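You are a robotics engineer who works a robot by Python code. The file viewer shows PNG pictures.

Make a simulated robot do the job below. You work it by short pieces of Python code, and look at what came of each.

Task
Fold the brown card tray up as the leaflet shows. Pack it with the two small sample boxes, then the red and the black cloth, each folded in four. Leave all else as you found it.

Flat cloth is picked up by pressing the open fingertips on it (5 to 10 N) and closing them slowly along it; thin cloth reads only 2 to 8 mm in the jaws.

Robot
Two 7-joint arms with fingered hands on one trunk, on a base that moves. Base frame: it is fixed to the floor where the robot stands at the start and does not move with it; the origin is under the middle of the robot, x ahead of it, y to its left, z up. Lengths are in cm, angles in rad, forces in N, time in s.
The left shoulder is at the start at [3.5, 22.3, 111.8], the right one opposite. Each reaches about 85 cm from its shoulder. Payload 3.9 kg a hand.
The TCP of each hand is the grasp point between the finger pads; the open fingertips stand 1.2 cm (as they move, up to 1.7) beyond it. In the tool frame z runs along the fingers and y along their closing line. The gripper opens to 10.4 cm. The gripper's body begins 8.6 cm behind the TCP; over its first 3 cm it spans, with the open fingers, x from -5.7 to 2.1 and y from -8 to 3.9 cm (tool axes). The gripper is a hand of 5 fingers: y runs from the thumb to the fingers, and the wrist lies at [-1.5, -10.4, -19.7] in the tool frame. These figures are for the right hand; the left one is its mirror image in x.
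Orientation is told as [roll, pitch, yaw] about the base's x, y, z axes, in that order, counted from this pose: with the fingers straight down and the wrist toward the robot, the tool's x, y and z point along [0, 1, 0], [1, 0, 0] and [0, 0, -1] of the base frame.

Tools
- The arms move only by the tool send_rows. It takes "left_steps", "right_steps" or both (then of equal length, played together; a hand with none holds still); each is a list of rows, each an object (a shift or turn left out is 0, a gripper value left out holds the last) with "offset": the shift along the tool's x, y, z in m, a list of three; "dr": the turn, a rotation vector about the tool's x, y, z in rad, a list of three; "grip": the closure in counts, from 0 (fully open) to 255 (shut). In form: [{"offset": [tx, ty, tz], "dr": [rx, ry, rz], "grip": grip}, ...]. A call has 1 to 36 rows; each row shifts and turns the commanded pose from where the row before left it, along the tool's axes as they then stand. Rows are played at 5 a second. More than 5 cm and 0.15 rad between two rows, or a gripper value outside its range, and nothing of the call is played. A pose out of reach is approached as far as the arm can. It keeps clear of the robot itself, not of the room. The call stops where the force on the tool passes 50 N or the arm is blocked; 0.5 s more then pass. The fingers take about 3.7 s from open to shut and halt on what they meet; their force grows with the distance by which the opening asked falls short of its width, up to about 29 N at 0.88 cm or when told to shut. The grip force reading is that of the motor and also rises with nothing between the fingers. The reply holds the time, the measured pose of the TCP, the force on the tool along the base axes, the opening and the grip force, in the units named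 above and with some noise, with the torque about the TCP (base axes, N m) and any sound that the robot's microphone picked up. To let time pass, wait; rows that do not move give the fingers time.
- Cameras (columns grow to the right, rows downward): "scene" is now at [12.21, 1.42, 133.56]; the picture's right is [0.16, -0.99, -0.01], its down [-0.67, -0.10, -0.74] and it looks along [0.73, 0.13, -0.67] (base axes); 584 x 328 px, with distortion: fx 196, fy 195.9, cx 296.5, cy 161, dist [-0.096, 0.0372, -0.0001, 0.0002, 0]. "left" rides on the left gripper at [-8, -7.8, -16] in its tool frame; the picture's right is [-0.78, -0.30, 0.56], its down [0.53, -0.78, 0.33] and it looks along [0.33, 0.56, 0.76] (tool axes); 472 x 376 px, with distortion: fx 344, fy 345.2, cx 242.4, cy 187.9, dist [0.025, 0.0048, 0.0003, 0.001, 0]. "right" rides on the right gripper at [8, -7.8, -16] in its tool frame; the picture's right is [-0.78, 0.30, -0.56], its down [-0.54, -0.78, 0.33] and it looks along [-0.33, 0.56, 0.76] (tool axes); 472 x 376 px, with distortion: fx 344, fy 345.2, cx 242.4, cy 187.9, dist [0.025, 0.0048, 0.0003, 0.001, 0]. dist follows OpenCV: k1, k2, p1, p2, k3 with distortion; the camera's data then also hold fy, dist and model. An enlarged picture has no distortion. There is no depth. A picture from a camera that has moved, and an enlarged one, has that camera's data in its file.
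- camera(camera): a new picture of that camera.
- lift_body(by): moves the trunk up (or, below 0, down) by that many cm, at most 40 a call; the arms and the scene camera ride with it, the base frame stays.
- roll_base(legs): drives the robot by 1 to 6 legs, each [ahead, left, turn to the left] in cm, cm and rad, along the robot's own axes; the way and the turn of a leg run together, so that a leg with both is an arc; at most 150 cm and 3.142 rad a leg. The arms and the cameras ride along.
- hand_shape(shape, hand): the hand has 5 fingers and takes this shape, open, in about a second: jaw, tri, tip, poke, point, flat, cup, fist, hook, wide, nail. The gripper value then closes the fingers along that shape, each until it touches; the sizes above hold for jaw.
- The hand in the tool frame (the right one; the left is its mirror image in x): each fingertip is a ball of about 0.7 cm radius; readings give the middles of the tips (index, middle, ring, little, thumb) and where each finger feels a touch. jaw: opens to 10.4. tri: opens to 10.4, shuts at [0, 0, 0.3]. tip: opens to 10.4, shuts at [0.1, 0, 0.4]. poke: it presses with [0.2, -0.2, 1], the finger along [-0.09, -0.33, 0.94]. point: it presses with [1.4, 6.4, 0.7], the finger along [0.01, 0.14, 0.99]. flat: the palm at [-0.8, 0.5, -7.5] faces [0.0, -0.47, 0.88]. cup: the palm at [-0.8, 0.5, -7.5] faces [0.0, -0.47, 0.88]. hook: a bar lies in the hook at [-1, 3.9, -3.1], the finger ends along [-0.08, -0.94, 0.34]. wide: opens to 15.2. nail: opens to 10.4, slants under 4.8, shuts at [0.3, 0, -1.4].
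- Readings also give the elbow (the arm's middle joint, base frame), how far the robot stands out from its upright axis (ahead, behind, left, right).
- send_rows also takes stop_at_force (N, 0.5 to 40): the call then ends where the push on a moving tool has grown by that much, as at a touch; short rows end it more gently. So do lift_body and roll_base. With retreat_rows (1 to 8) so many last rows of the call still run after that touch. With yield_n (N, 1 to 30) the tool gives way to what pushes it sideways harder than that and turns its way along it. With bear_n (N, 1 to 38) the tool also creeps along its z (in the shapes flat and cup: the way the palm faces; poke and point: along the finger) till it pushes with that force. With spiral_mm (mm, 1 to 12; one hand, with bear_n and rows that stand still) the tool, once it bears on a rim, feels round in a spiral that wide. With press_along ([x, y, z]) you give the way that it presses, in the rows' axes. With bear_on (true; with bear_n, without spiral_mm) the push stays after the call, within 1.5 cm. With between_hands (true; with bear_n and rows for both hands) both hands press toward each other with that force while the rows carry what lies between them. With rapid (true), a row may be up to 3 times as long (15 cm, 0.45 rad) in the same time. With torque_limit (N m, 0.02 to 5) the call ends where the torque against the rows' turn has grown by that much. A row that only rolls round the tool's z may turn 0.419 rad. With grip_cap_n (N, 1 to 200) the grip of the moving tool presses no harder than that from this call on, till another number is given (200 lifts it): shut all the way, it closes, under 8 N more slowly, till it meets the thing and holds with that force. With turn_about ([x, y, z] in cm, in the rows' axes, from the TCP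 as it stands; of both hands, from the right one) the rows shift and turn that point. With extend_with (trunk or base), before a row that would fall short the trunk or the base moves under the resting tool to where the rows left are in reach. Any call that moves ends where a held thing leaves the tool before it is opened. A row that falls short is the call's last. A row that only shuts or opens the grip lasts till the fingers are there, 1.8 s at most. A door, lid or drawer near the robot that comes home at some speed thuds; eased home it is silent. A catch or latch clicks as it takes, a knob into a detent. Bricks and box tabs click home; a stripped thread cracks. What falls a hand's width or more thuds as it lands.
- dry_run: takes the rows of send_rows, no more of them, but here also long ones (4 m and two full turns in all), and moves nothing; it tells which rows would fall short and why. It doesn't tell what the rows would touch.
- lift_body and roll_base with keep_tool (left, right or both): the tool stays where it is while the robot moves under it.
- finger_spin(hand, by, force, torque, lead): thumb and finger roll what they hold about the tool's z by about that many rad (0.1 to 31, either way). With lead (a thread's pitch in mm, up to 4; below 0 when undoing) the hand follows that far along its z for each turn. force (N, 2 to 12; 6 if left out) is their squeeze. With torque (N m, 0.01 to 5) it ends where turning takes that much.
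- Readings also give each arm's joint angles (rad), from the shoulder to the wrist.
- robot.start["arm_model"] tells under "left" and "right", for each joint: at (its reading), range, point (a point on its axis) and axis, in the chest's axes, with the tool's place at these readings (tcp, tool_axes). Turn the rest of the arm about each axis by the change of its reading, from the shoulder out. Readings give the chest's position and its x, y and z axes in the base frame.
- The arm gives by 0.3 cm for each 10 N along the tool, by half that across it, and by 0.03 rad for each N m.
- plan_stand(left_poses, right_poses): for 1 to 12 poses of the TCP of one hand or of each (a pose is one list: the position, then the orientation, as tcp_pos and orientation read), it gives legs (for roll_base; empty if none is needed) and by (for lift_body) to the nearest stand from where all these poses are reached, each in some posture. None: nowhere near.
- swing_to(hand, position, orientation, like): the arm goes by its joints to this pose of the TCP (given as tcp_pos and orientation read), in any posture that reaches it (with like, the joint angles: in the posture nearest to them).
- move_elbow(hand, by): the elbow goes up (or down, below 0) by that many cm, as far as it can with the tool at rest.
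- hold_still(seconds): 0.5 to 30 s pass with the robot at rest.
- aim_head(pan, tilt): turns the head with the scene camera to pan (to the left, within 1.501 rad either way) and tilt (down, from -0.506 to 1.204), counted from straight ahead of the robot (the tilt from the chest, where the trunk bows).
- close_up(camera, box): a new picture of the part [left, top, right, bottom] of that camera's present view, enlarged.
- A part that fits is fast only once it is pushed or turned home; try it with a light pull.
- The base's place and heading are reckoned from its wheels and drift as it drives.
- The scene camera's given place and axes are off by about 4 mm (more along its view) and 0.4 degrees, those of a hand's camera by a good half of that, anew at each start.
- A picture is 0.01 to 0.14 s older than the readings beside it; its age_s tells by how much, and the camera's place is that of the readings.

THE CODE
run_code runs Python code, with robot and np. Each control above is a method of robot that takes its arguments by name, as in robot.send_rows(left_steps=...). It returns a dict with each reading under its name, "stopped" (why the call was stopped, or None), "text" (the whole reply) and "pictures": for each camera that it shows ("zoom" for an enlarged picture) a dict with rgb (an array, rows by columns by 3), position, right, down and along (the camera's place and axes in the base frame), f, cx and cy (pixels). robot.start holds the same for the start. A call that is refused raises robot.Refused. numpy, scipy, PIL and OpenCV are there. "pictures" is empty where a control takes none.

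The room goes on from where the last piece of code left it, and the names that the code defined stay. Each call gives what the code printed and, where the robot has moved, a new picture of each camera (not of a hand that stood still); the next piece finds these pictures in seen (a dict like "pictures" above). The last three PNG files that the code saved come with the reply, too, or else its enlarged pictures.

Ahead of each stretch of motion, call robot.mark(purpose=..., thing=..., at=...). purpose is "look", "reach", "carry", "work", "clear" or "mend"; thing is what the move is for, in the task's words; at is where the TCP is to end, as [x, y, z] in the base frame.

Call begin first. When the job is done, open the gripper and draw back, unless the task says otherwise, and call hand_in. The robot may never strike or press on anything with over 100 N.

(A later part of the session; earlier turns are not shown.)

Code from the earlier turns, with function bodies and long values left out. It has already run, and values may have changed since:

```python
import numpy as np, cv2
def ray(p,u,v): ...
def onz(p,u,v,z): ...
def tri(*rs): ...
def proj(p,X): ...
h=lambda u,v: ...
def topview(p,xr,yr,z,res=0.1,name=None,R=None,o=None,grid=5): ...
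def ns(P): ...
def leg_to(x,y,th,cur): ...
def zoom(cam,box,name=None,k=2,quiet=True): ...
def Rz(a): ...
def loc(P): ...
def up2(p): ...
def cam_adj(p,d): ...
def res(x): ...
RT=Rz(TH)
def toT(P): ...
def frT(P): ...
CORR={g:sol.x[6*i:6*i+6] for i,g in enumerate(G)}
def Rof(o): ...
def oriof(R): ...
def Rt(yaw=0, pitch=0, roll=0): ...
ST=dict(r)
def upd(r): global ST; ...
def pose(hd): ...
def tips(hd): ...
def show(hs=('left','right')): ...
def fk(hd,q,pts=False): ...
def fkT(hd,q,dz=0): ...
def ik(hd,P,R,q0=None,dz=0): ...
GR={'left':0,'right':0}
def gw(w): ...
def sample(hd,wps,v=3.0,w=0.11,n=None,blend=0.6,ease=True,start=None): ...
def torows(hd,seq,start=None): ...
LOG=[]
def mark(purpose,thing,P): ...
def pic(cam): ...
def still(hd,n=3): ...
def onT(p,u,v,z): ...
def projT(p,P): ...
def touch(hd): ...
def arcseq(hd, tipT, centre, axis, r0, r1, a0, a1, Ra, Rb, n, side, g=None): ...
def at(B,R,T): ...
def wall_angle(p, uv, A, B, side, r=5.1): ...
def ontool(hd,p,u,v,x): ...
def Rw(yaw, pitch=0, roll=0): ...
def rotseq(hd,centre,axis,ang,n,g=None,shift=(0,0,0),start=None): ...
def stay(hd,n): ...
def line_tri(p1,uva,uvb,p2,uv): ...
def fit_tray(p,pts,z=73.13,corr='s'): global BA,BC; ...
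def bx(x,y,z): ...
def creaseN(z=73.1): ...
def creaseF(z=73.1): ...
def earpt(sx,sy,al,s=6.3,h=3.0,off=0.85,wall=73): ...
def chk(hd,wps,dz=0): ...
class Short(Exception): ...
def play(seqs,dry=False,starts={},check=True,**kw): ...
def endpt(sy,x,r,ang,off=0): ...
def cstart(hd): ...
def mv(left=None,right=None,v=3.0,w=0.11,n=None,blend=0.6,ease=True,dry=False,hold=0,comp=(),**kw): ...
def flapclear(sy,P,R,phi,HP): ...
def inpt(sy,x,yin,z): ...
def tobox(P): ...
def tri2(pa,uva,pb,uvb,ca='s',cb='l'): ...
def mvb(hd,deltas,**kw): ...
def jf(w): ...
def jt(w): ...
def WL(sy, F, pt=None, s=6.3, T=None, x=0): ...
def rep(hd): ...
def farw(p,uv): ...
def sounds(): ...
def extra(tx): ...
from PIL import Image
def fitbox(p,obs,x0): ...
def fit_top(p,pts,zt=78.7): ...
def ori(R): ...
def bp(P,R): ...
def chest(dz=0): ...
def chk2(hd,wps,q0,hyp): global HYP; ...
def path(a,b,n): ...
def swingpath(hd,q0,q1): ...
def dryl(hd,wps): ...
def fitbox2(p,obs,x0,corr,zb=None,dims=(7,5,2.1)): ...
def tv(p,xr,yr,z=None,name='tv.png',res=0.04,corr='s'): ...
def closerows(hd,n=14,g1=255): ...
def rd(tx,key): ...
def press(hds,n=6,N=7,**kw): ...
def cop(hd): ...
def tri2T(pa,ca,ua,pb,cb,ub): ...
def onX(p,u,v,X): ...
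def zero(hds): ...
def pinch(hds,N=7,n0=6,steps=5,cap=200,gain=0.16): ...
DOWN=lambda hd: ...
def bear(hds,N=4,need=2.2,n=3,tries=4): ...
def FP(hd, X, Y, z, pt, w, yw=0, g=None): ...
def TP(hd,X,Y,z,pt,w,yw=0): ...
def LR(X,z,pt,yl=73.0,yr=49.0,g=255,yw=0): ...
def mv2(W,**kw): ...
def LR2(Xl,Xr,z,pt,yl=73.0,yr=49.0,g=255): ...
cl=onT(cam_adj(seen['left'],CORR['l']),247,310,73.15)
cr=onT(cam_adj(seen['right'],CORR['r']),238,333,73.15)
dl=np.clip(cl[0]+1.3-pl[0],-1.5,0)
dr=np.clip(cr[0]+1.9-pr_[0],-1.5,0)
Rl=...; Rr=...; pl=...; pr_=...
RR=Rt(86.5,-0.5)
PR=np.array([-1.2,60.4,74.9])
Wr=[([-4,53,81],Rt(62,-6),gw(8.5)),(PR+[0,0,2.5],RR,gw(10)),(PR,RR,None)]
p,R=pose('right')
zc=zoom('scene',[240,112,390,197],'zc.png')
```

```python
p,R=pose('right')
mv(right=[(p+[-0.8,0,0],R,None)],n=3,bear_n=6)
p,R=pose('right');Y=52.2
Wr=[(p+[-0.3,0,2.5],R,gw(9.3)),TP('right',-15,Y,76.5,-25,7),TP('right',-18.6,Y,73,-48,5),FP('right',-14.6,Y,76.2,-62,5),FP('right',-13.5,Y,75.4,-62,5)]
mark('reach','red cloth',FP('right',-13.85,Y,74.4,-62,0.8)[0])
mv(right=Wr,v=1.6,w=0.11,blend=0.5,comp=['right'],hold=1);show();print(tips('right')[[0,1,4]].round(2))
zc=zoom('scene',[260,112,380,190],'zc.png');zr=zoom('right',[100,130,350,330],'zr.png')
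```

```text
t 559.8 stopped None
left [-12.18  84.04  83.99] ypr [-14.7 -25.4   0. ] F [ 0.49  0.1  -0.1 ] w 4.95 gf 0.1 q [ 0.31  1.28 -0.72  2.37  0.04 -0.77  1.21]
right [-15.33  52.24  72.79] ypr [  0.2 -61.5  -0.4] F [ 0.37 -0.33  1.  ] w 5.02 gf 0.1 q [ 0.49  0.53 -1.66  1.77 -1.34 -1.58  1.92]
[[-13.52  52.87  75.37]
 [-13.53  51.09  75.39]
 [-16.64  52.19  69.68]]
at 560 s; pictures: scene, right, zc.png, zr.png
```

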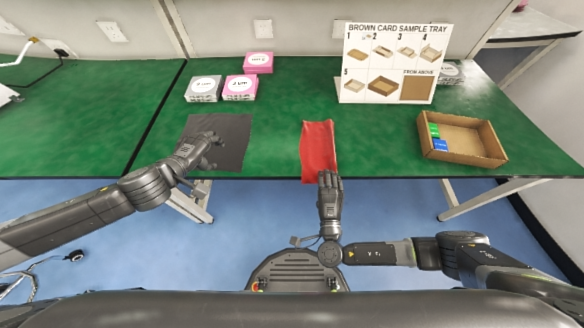

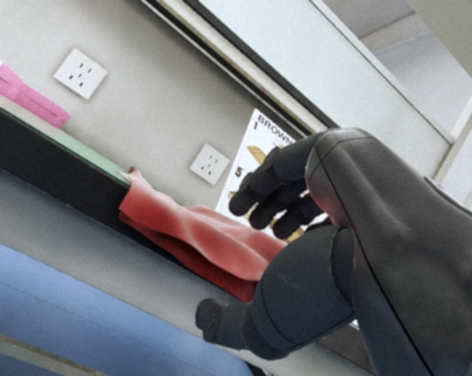

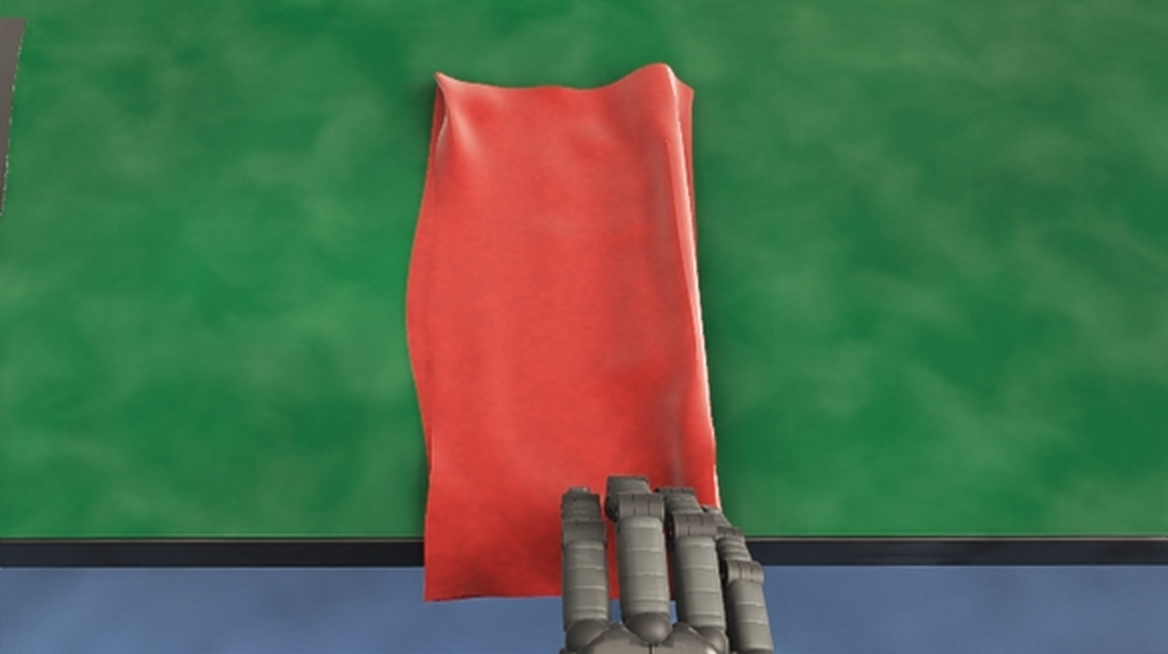

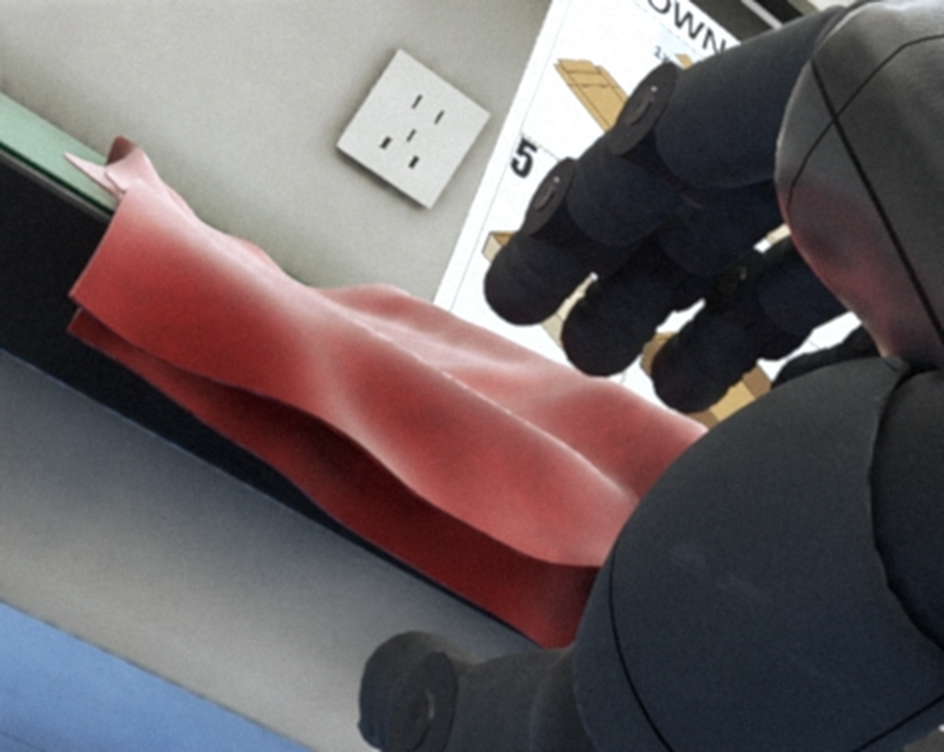

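```python
print(tri2T(zc,'s',(424,602),zr,'r',(68,330)),tri2T(zc,'s',(424,601),zr,'r',(70,296)))
prr=cam_adj(zr,CORR['r'])
def onY(p,u,v,Y):
    o,d=ray(p,u,v);o=toT(o);d=d@RT;return o+d*(Y-o[1])/d[1]
print([onX(prr,*uv,-15.4).round(1) for uv in[(330,520),(450,590),(545,645)]])
Wr=[TP('right',-15.6,Y,69.2,-64,5.2),TP('right',-14.42,Y,69.4,-66,5),TP('right',-14.42,Y,71.2,-66,2.6),TP('right',-14.5,Y,72.8,-64,0.9)]
mv(right=Wr,v=0.6,ease=False,blend=0.25,grip_cap_n=10)
GR['right']=255
r=upd(robot.send_rows(right_steps=still('right',2),grip_cap_n=10));LOG.append(r['text']);show()
print(tips('right')[[0,1,4]].round(2).tolist(),np.array(ST['right_fingertips'])[[0,1,4]].tolist())
zc=zoom('scene',[260,112,380,190],'zc.png');zr=zoom('right',[100,130,350,330],'zr.png')
```

```text
(array([-15.83,  58.68,  71.51]), 0.16) (array([-15.95,  58.79,  71.89]), 0.05)
[array([-15.4,  54.1,  71. ]), array([-15.4,  52. ,  70.9]), array([-15.4,  50.2,  70.9])]
t 563.3 stopped None
left [-12.18  84.03  83.99] ypr [-14.7 -25.4   0. ] F [ 0.56  0.17 -0.3 ] w 4.95 gf 0.0 q [ 0.31  1.28 -0.72  2.37  0.04 -0.77  1.21]
right [-14.28  52.2   74.  ] ypr [  0.4 -64.2  -0.2] F [ 0.38 -0.47  0.8 ] w 0.81 gf 9.8 q [ 0.51  0.54 -1.65  1.76 -1.37 -1.56  1.93]
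  > right_touch: [-, -, -, -, [0.36, -0.81, 1.14]]
[[-13.67, 52.77, 74.58], [-13.58, 51.17, 74.71], [-14.46, 52.28, 73.44]] [[0.57, 0.79, 0.3], [-1.03, 0.94, 0.32], [0.09, -0.58, 0.09]]
at 563 s; pictures: scene, right, zc.png, zr.png
```

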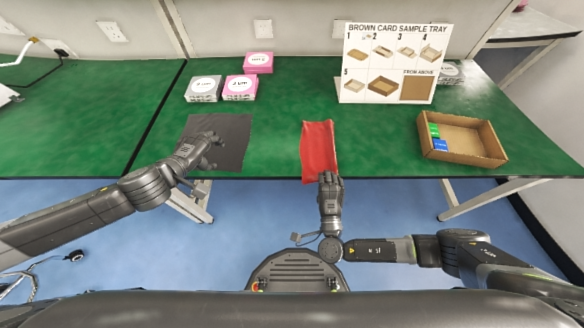

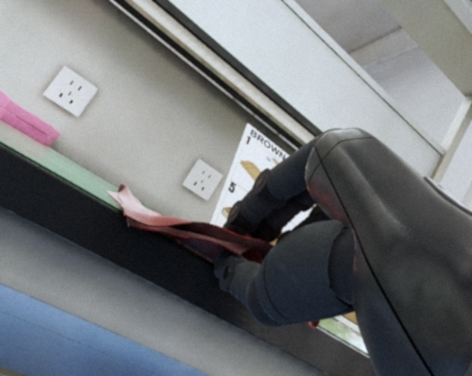

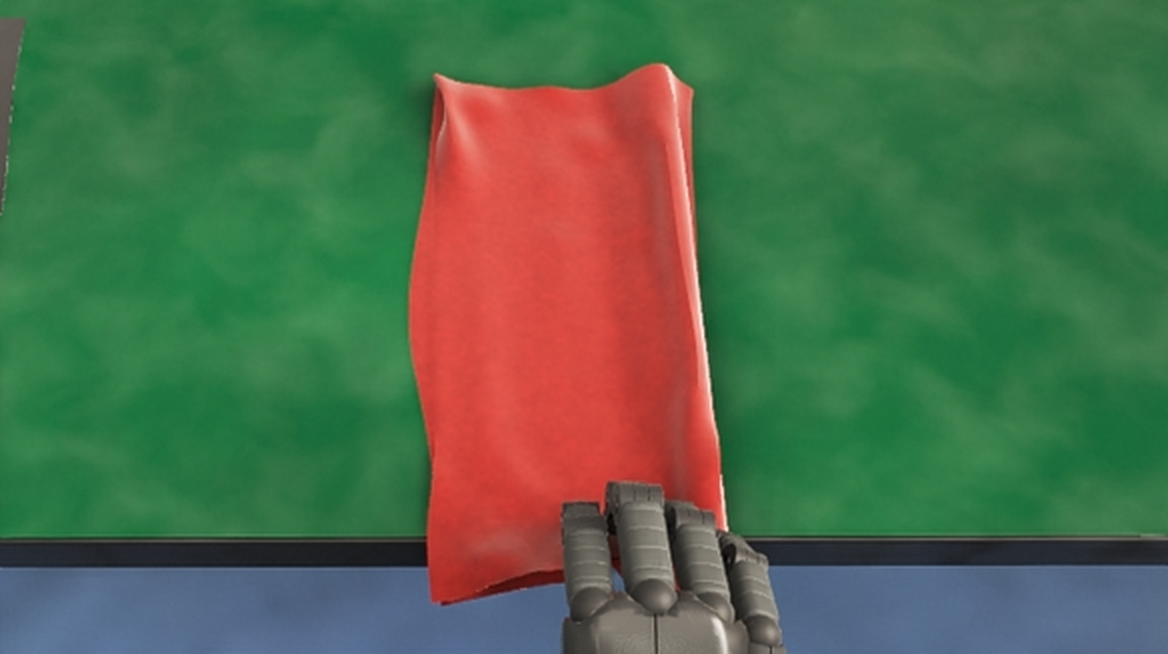

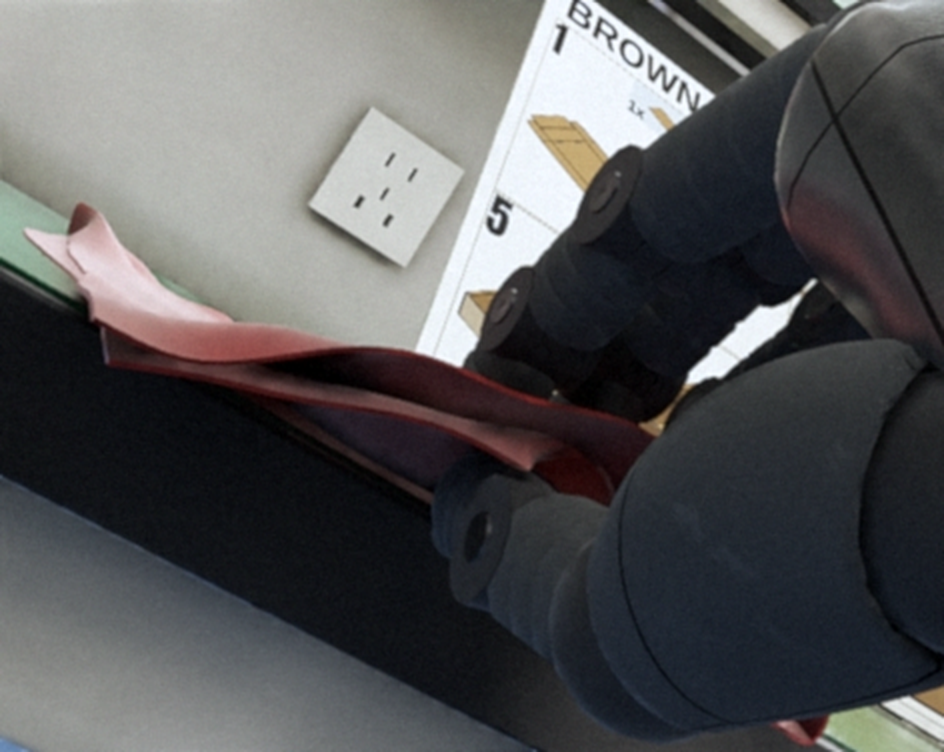

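```python
p,R=pose('right')
Wr=[(p+[-0.2,0,3],Rt(0,-60),255),([-10,52,86],Rt(0,-42),255),([-4,51,98],Rt(-4,-30),255),([-1,44,107.5],Rt(-10,-30),255)]
mark('carry','red cloth',[4.5,-5.5,101])
mv(right=Wr,v=1.7,blend=1.2,hold=3);show()
zc=zoom('scene',[270,60,430,190],'zc.png')
```

```text
t 569.7 stopped None
left [-12.11  84.02  83.95] ypr [-14.7 -25.4   0. ] F [0.69 0.32 0.  ] w 4.95 gf 0.1 q [ 0.31  1.28 -0.72  2.37  0.04 -0.77  1.21]
right [ -0.96  43.85 107.48] ypr [-10.3 -29.9   0.4] F [-0.13 -0.15  1.  ] w 0.77 gf 10.6 q [ 1.25  0.58 -0.81  2.17  0.29 -1.84  1.01]
at 570 s; pictures: scene, right, zc.png
```

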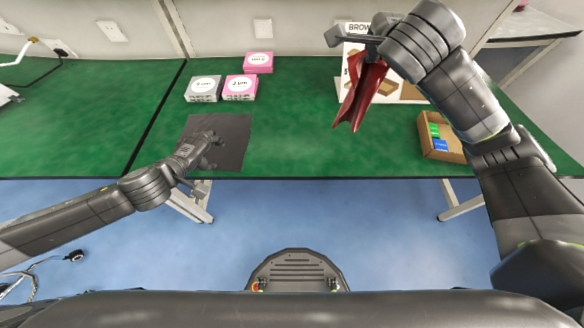

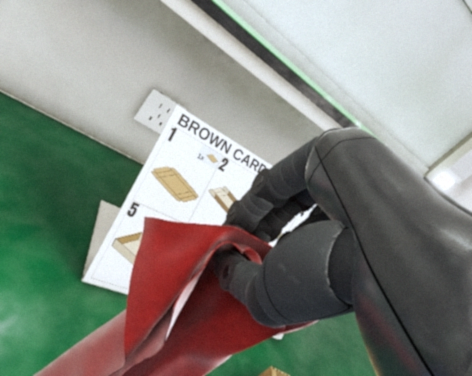

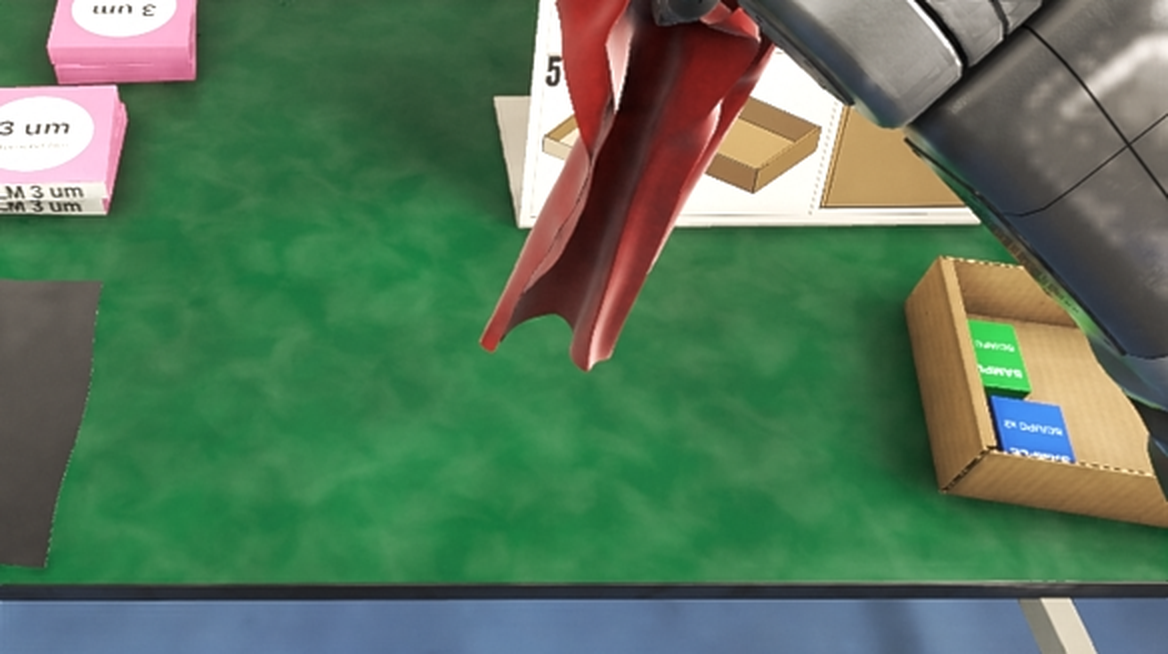

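```python
mark('work','red cloth',[-5,47,86.5])
Wr=[([7,47,104],Rt(-2,-28),255),([9.5,47,101],Rt(0,-28),255),([7,47,98],Rt(0,-30),255),([-5.5,47,86.5],Rt(0,-35),255)]
mv(right=Wr,v=1.2,blend=1.0,hold=2);show()
zc=zoom('scene',[275,95,415,190],'zc.png');zoom('right',[0,150,290,376],'zr.png')
```

```text
t 577.2 stopped None
left [-12.14  84.01  83.98] ypr [-14.7 -25.4   0. ] F [0.56 0.03 0.  ] w 4.95 gf 0.1 q [ 0.31  1.28 -0.72  2.37  0.04 -0.77  1.21]
right [-5.54 46.93 86.45] ypr [  0.4 -34.8  -0.4] F [ 0.16 -0.27  1.4 ] w 0.77 gf 9.7 q [ 0.66  0.72 -1.04  2.25 -0.3  -1.35  1.23]
at 577 s; pictures: scene, right, zc.png, zr.png
```

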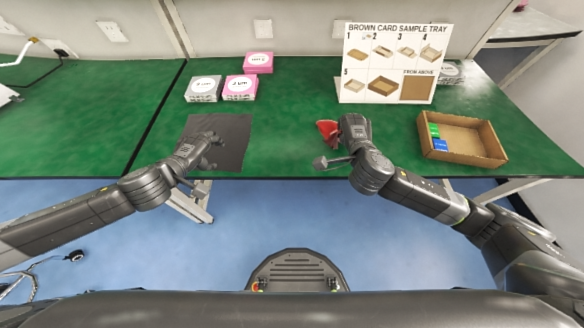

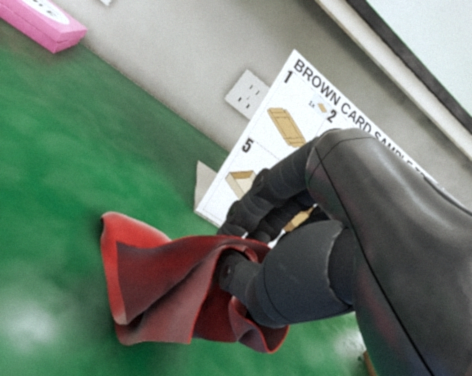

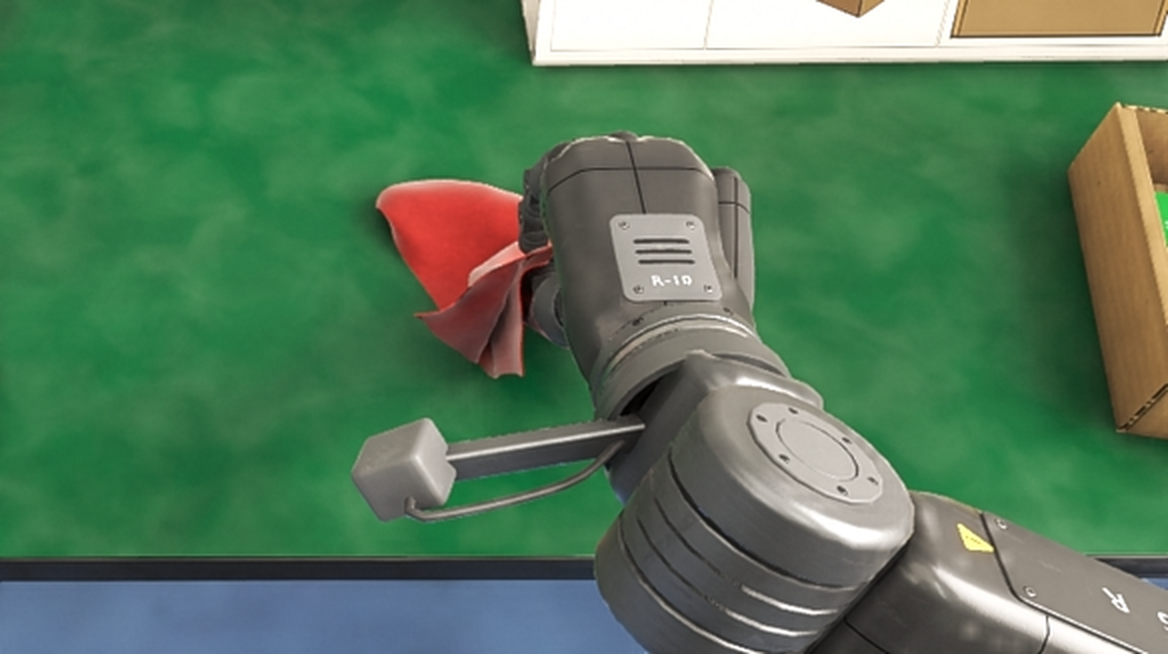

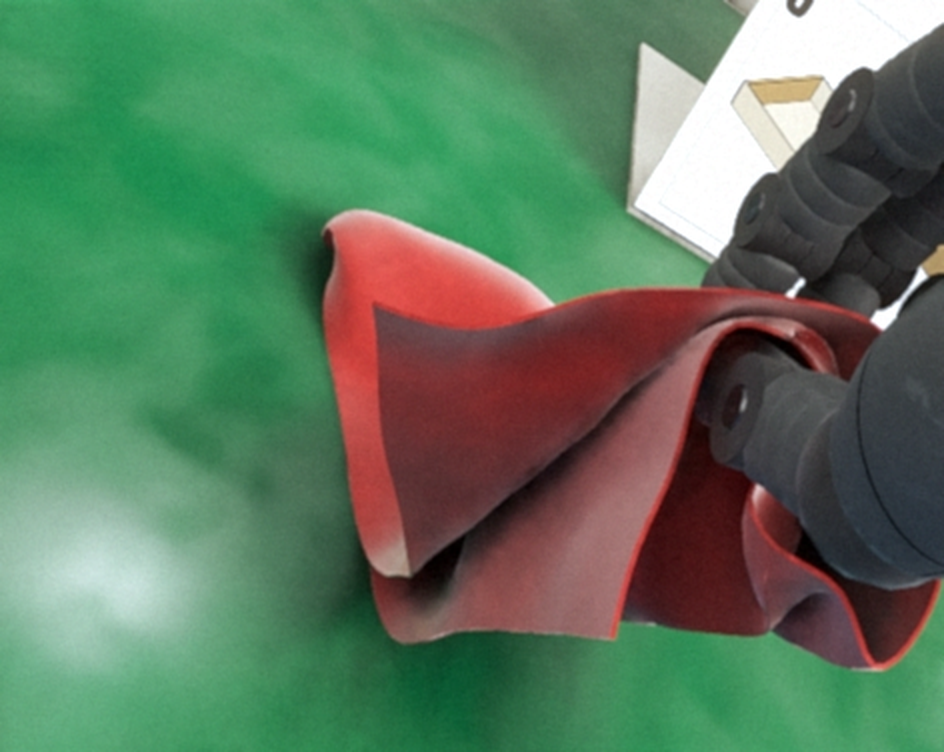

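```python
plc=pic('left');Image.fromarray(plc['rgb']).resize((944,752)).save('l.png')
print(projT(plc,[[5,50,74],[-5,47,86]]))
z1=zoom('scene',[305,110,365,155],'z1.png')
print(tri2T(zc,'s',(376,205),seen['right'],'r',(100,220)))
```

```text
[[ 526.34   -9.33]
 [ 713.26 -283.49]]
(array([11.03, 52.5 , 72.27]), 0.08)
at 577 s; pictures: l.png, z1.png
```

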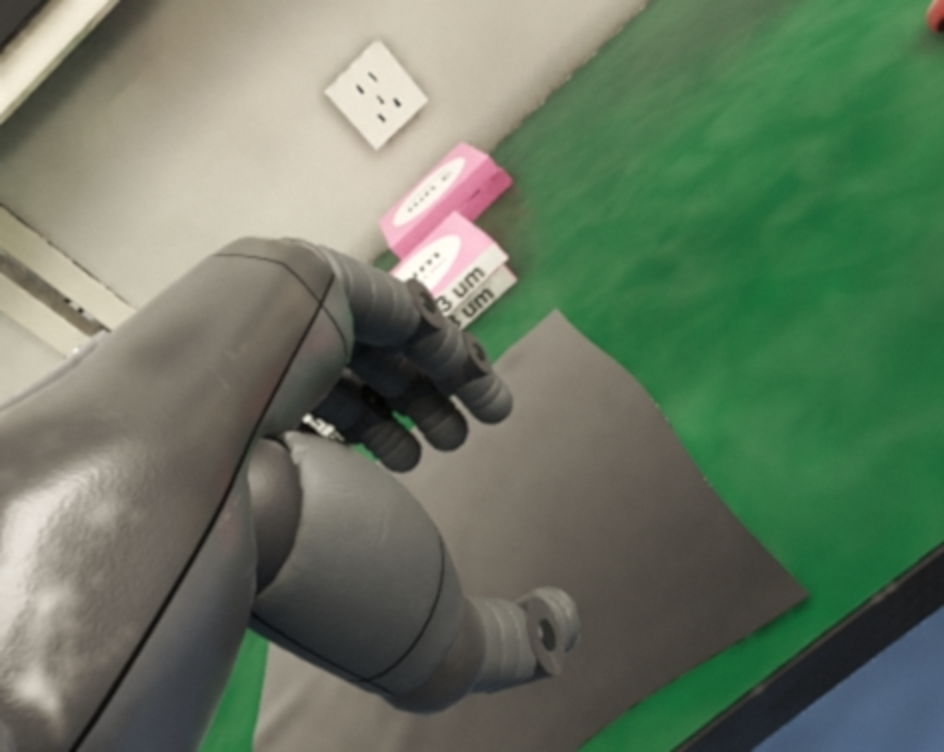

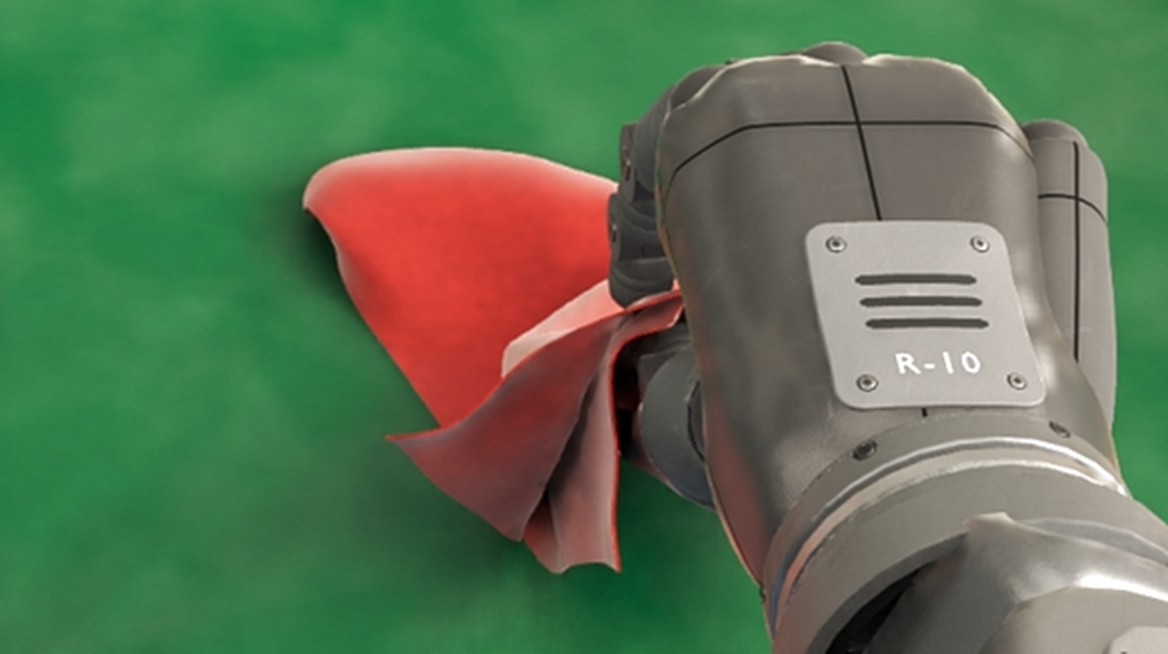

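```python
mark('work','red cloth',[15.5,48.5,85.8])
Wr=[([0,47.2,90.5],Rt(0,-33),255),([7.5,47.6,92.3],Rt(0,-30),255),([11,48,90],Rt(0,-30),255),([15.5,48.5,85.8],Rt(0,-30),255)]
mv(right=Wr,v=1.1,blend=1.0,hold=2);show()
zc=zoom('scene',[280,85,400,165],'zc.png');zr=zoom('right',[0,150,290,376],'zr.png');plc=pic('left');Image.fromarray(plc['rgb']).resize((944,752)).save('l.png')
```

```text
t 583.2 stopped None
left [-12.07  84.04  83.93] ypr [-14.7 -25.4   0. ] F [0.26 0.44 0.  ] w 4.95 gf 0.1 q [ 0.31  1.28 -0.72  2.37  0.04 -0.77  1.21]
right [15.51 48.45 85.83] ypr [ -0.4 -30.2   0.2] F [-0.2  -0.22  1.2 ] w 0.77 gf 9.9 q [ 1.01  0.4  -0.99  1.41  0.   -0.95  1.04]
at 584 s; pictures: scene, right, zc.png, zr.png, l.png
```

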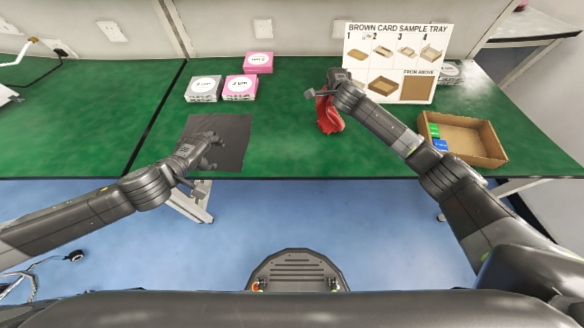

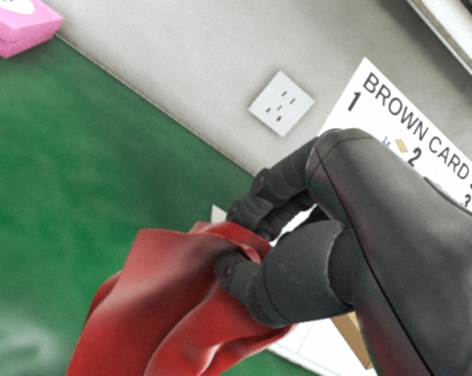

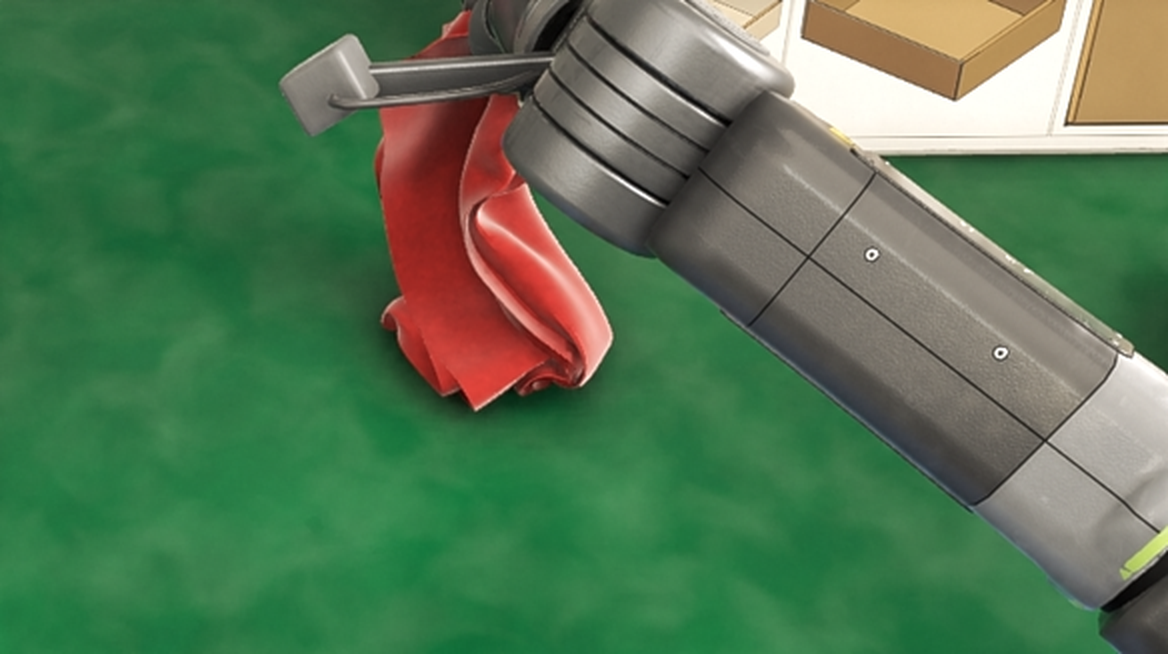

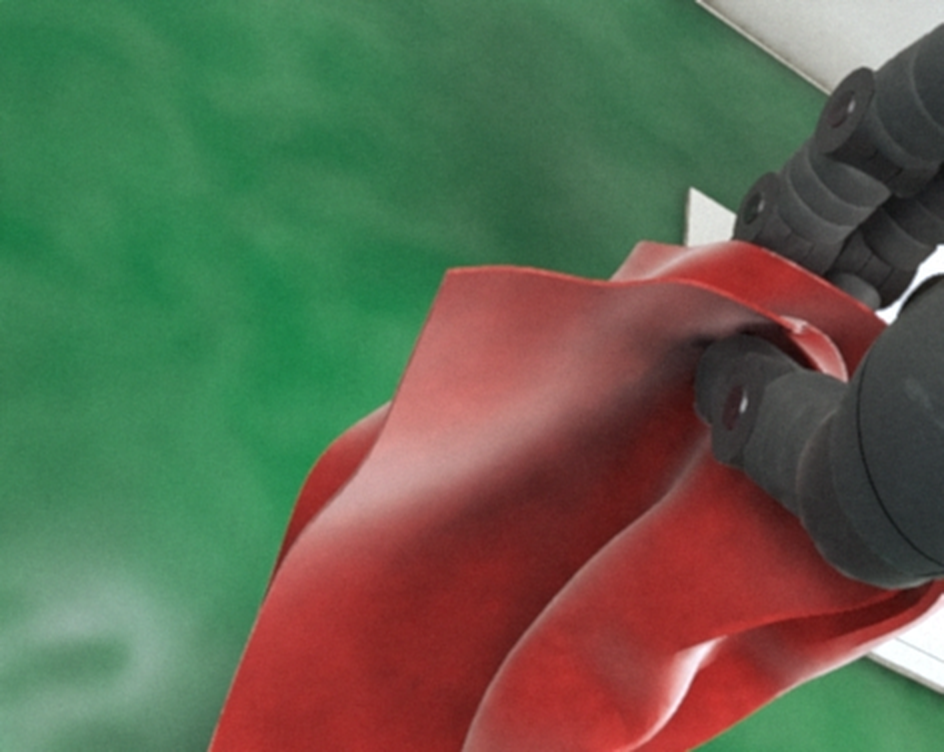

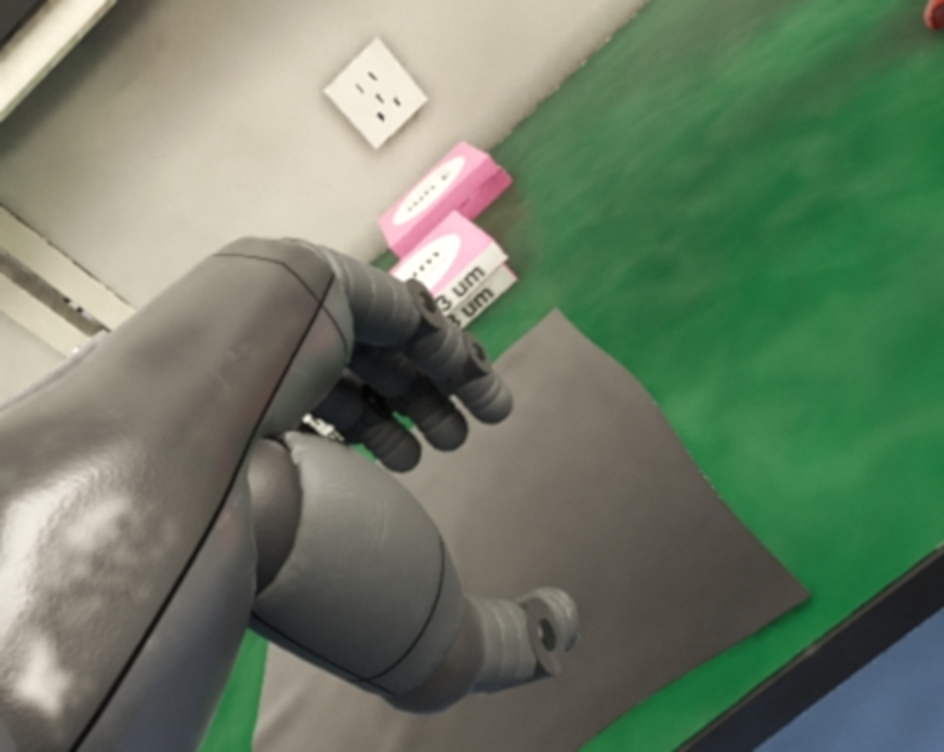

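```python
show()
```

```text
t 583.2 stopped None
left [-12.07  84.04  83.93] ypr [-14.7 -25.4   0. ] F [0.26 0.44 0.  ] w 4.95 gf 0.1 q [ 0.31  1.28 -0.72  2.37  0.04 -0.77  1.21]
right [15.51 48.45 85.83] ypr [ -0.4 -30.2   0.2] F [-0.2  -0.22  1.2 ] w 0.77 gf 9.9 q [ 1.01  0.4  -0.99  1.41  0.   -0.95  1.04]
at 584 s; pictures: none, as the robot has not moved
```

```python
p=pic('scene');Image.fromarray(p['rgb']).resize((1168,656),Image.LANCZOS).save('a.png')
print(projT(p,[5,48,73]),projT(p,[-13,35,73]),projT(p,[20,75,73]))
pl=pic('left');pr=pic('right')
Image.fromarray(np.hstack([pl['rgb'],pr['rgb']])).resize((1888,752),Image.LANCZOS).save('b.png')
u,v=np.ravel(projT(p,[5,50,76]))[:2]
z=zoom('scene',[int(u-60),int(v-34),int(u+60),int(v+34)],'c.png')
```

```text
[[328.31 135.07]] [[370.6  176.11]] [[262.48 108.23]]
at 584 s; pictures: a.png, b.png, c.png
```

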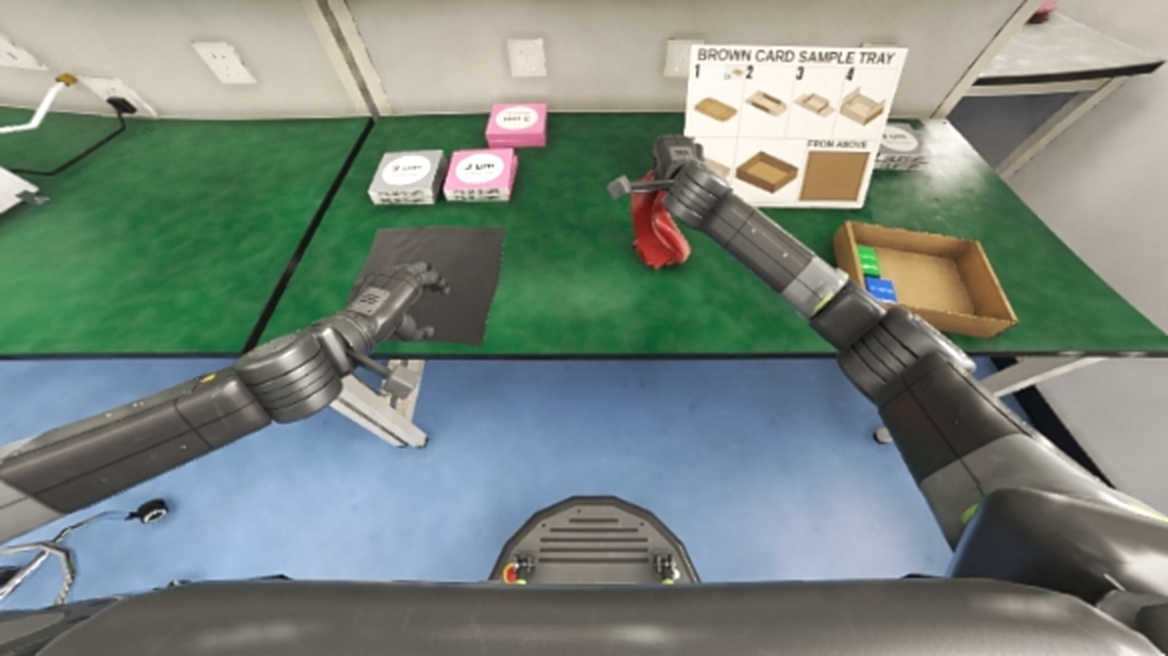

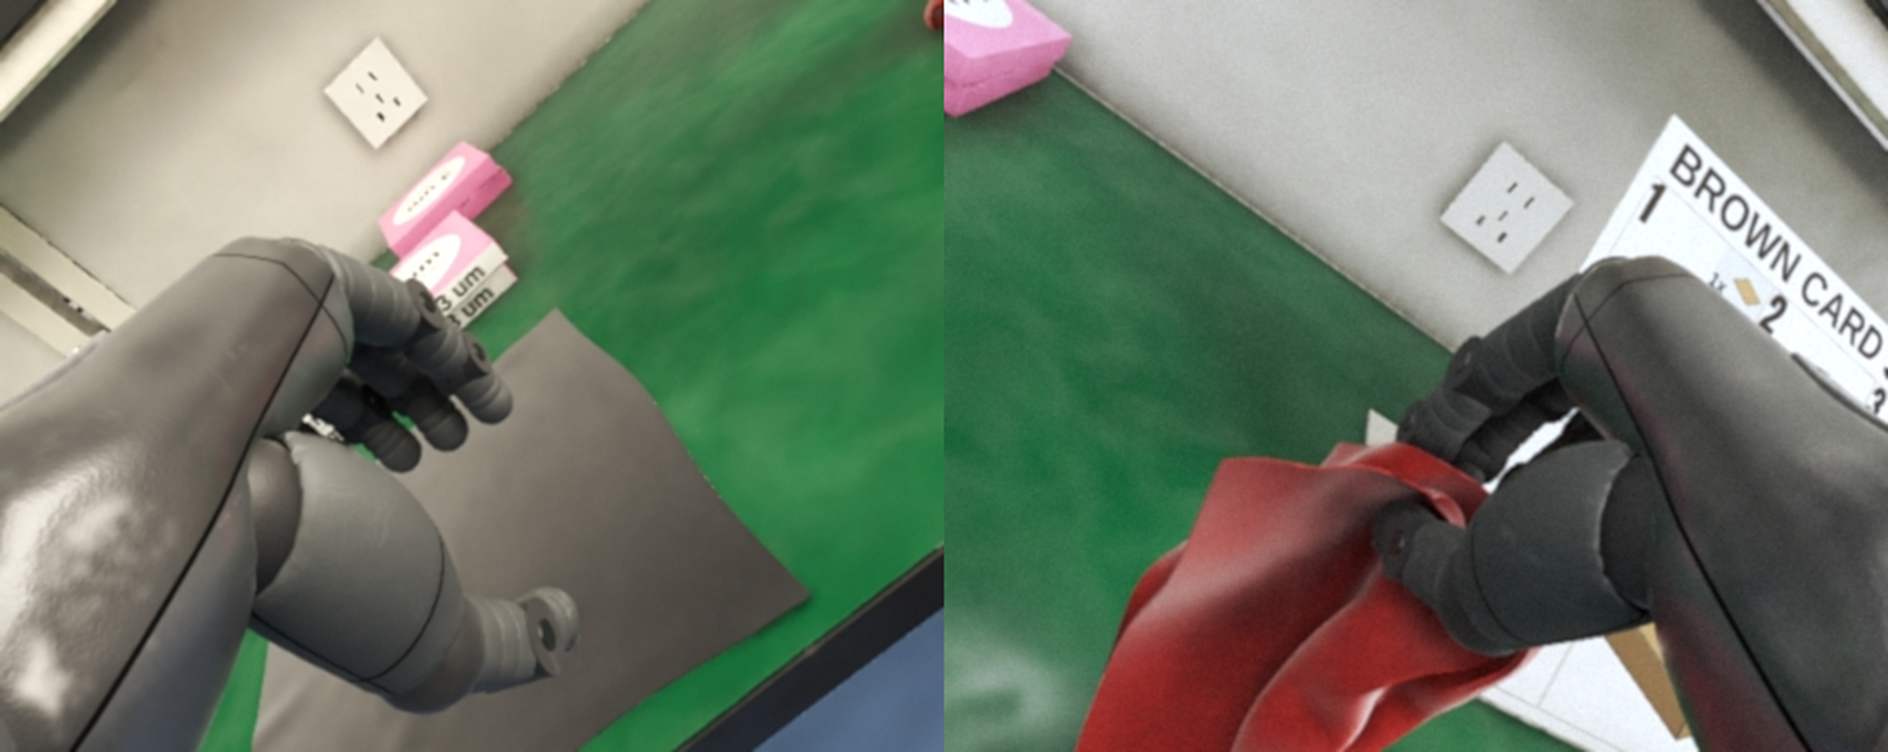

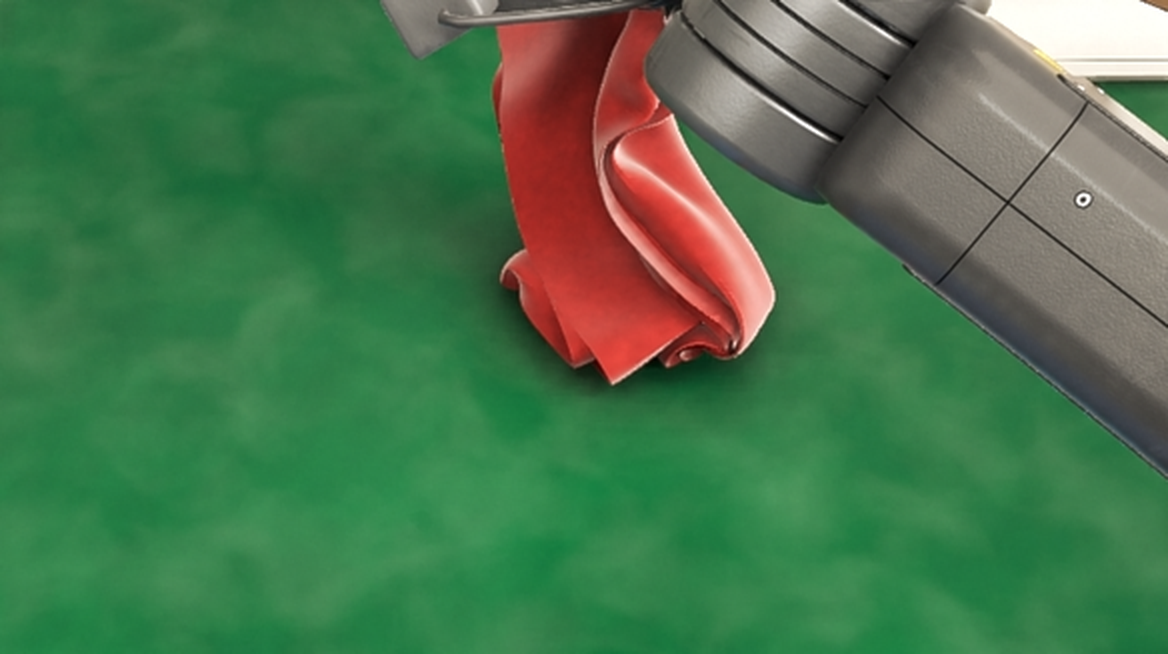

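```python
z=zoom('scene',[292,84,372,138],'a.png',k=2)
z2=zoom('right',[40,190,320,376],'b.png',k=2)
print(z['rgb'].shape)
for nm,uv in dict(nearcorner=(610,385),rightb=(775,300),left=(502,272)).items():
    pass
```

```text
(654, 1168, 3)
at 584 s; pictures: a.png, b.png
```

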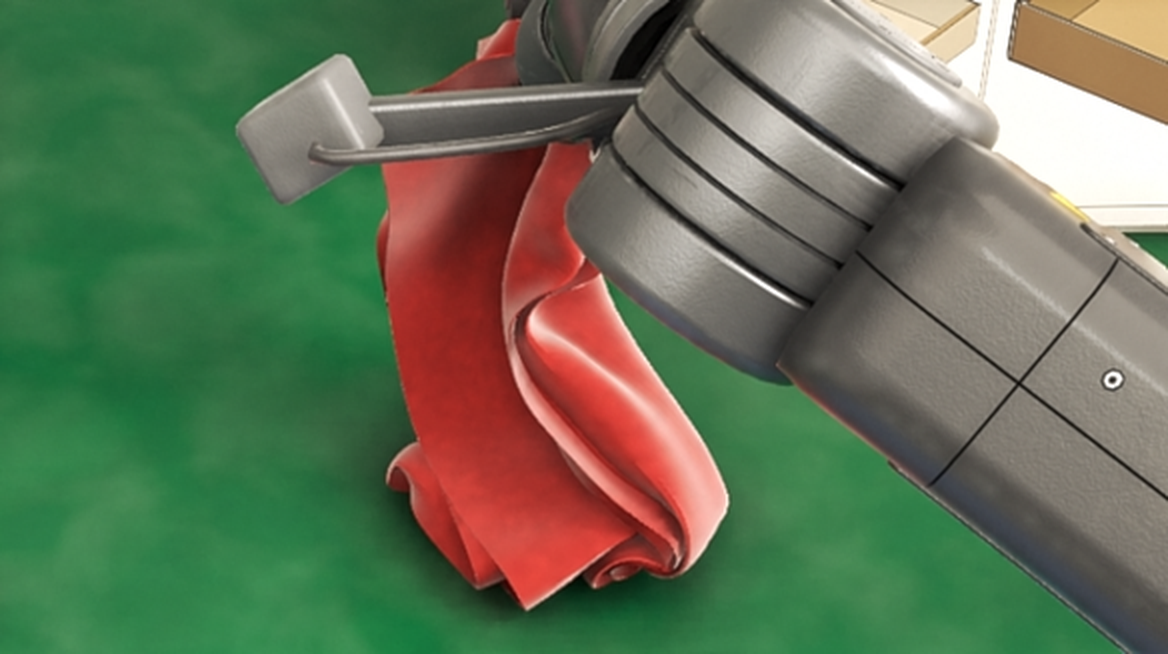

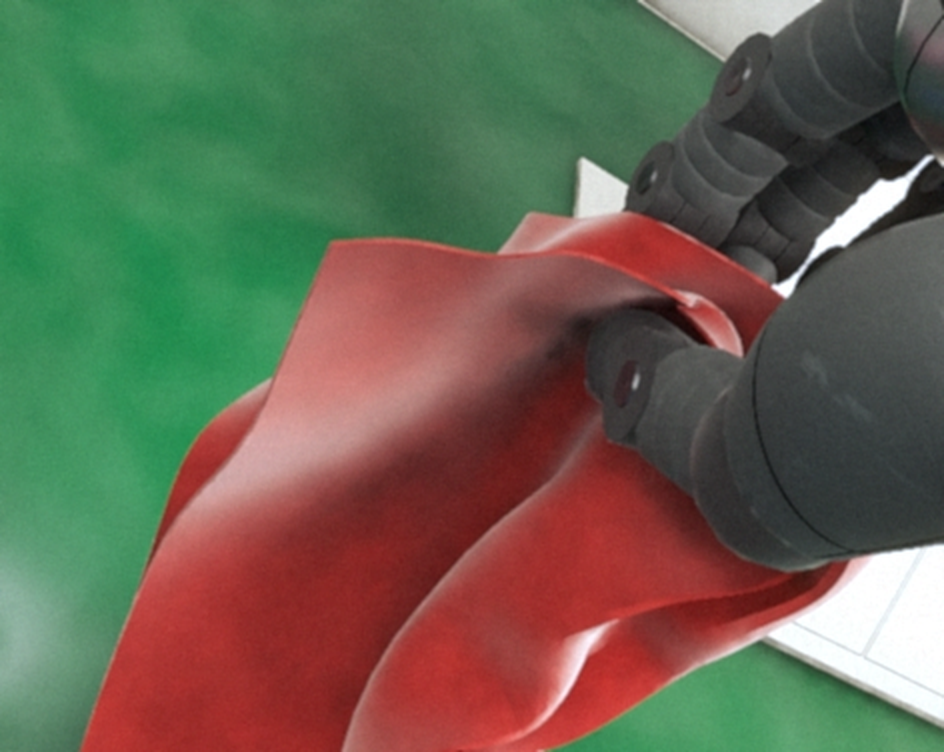

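```python
def rayT(p,c,uv):
    q=cam_adj(p,CORR[c])
    d=np.array(q['along'])+np.array(q['right'])*(uv[0]-q['cx'])/q['f']+np.array(q['down'])*(uv[1]-q['cy'])/q['f']
    o=toT(np.array(q['position'],float));d=toT(np.array(q['position'],float)+d)-o
    return o,d/np.linalg.norm(d)
zs=cam_adj(z,CORR['s'])
for nm,uv in dict(A=(330,241),B=(530,213),e1=(268,400),e2=(150,560),e3=(85,745),top=(500,255),top2=(600,255)).items():
    o,d=rayT(z2,'r',uv)
    print(nm)
    for s in [16,18,20,22,24]:
        P=o+d*s;print('   ',s,P.round(1),np.ravel(projT(zs,P)).round(0))
print('D on bench',onT(zs,528,608,73.3),onT(zs,528,608,74.5))
```

```text
A
    16 [13.2 53.9 86. ] [375. 113.]
    18 [14.7 53.6 84.8] [380. 113.]
    20 [16.2 53.2 83.5] [385. 114.]
    22 [17.8 52.9 82.3] [389. 114.]
    24 [19.3 52.6 81.1] [393. 114.]
B
    16 [13.7 51.9 87.6] [446.  56.]
    18 [15.3 51.3 86.6] [458.  50.]
    20 [17.  50.7 85.5] [469.  45.]
    22 [18.6 50.2 84.5] [479.  41.]
    24 [20.2 49.6 83.5] [489.  36.]
e1
    16 [11.7 53.5 84.5] [386. 185.]
    18 [13.1 53.1 83.1] [391. 192.]
    20 [14.4 52.8 81.7] [397. 199.]
    22 [15.8 52.4 80.3] [402. 206.]
    24 [17.2 52.1 78.8] [407. 212.]
e2
    16 [10.1 53.8 83.1] [376. 258.]
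    18 [11.3 53.5 81.5] [381. 272.]
    20 [12.4 53.1 79.9] [385. 286.]
    22 [13.6 52.8 78.3] [389. 298.]
    24 [14.7 52.5 76.7] [393. 310.]
e3
    16 [ 8.5 53.4 82.1] [387. 320.]
    18 [ 9.4 53.1 80.4] [393. 340.]
    20 [10.4 52.7 78.7] [399. 359.]
    22 [11.3 52.3 77. ] [404. 376.]
    24 [12.3 51.9 75.3] [409. 393.]
top
    16 [13.4 51.9 87. ] [443.  80.]
    18 [14.9 51.4 85.9] [455.  77.]
    20 [16.5 50.8 84.8] [465.  75.]
    22 [18.1 50.2 83.7] [476.  72.]
    24 [19.6 49.7 82.6] [485.  70.]
top2
    16 [13.4 50.8 87.8] [483.  56.]
    18 [15.  50.1 86.8] [498.  51.]
    20 [16.6 49.4 85.8] [513.  46.]
    22 [18.2 48.7 84.8] [527.  42.]
    24 [19.7 48.  83.7] [540.  37.]
D on bench [ 4.54 48.31 73.3 ] [ 3.53 48.56 74.5 ]
at 584 s; pictures: none, as the robot has not moved
```

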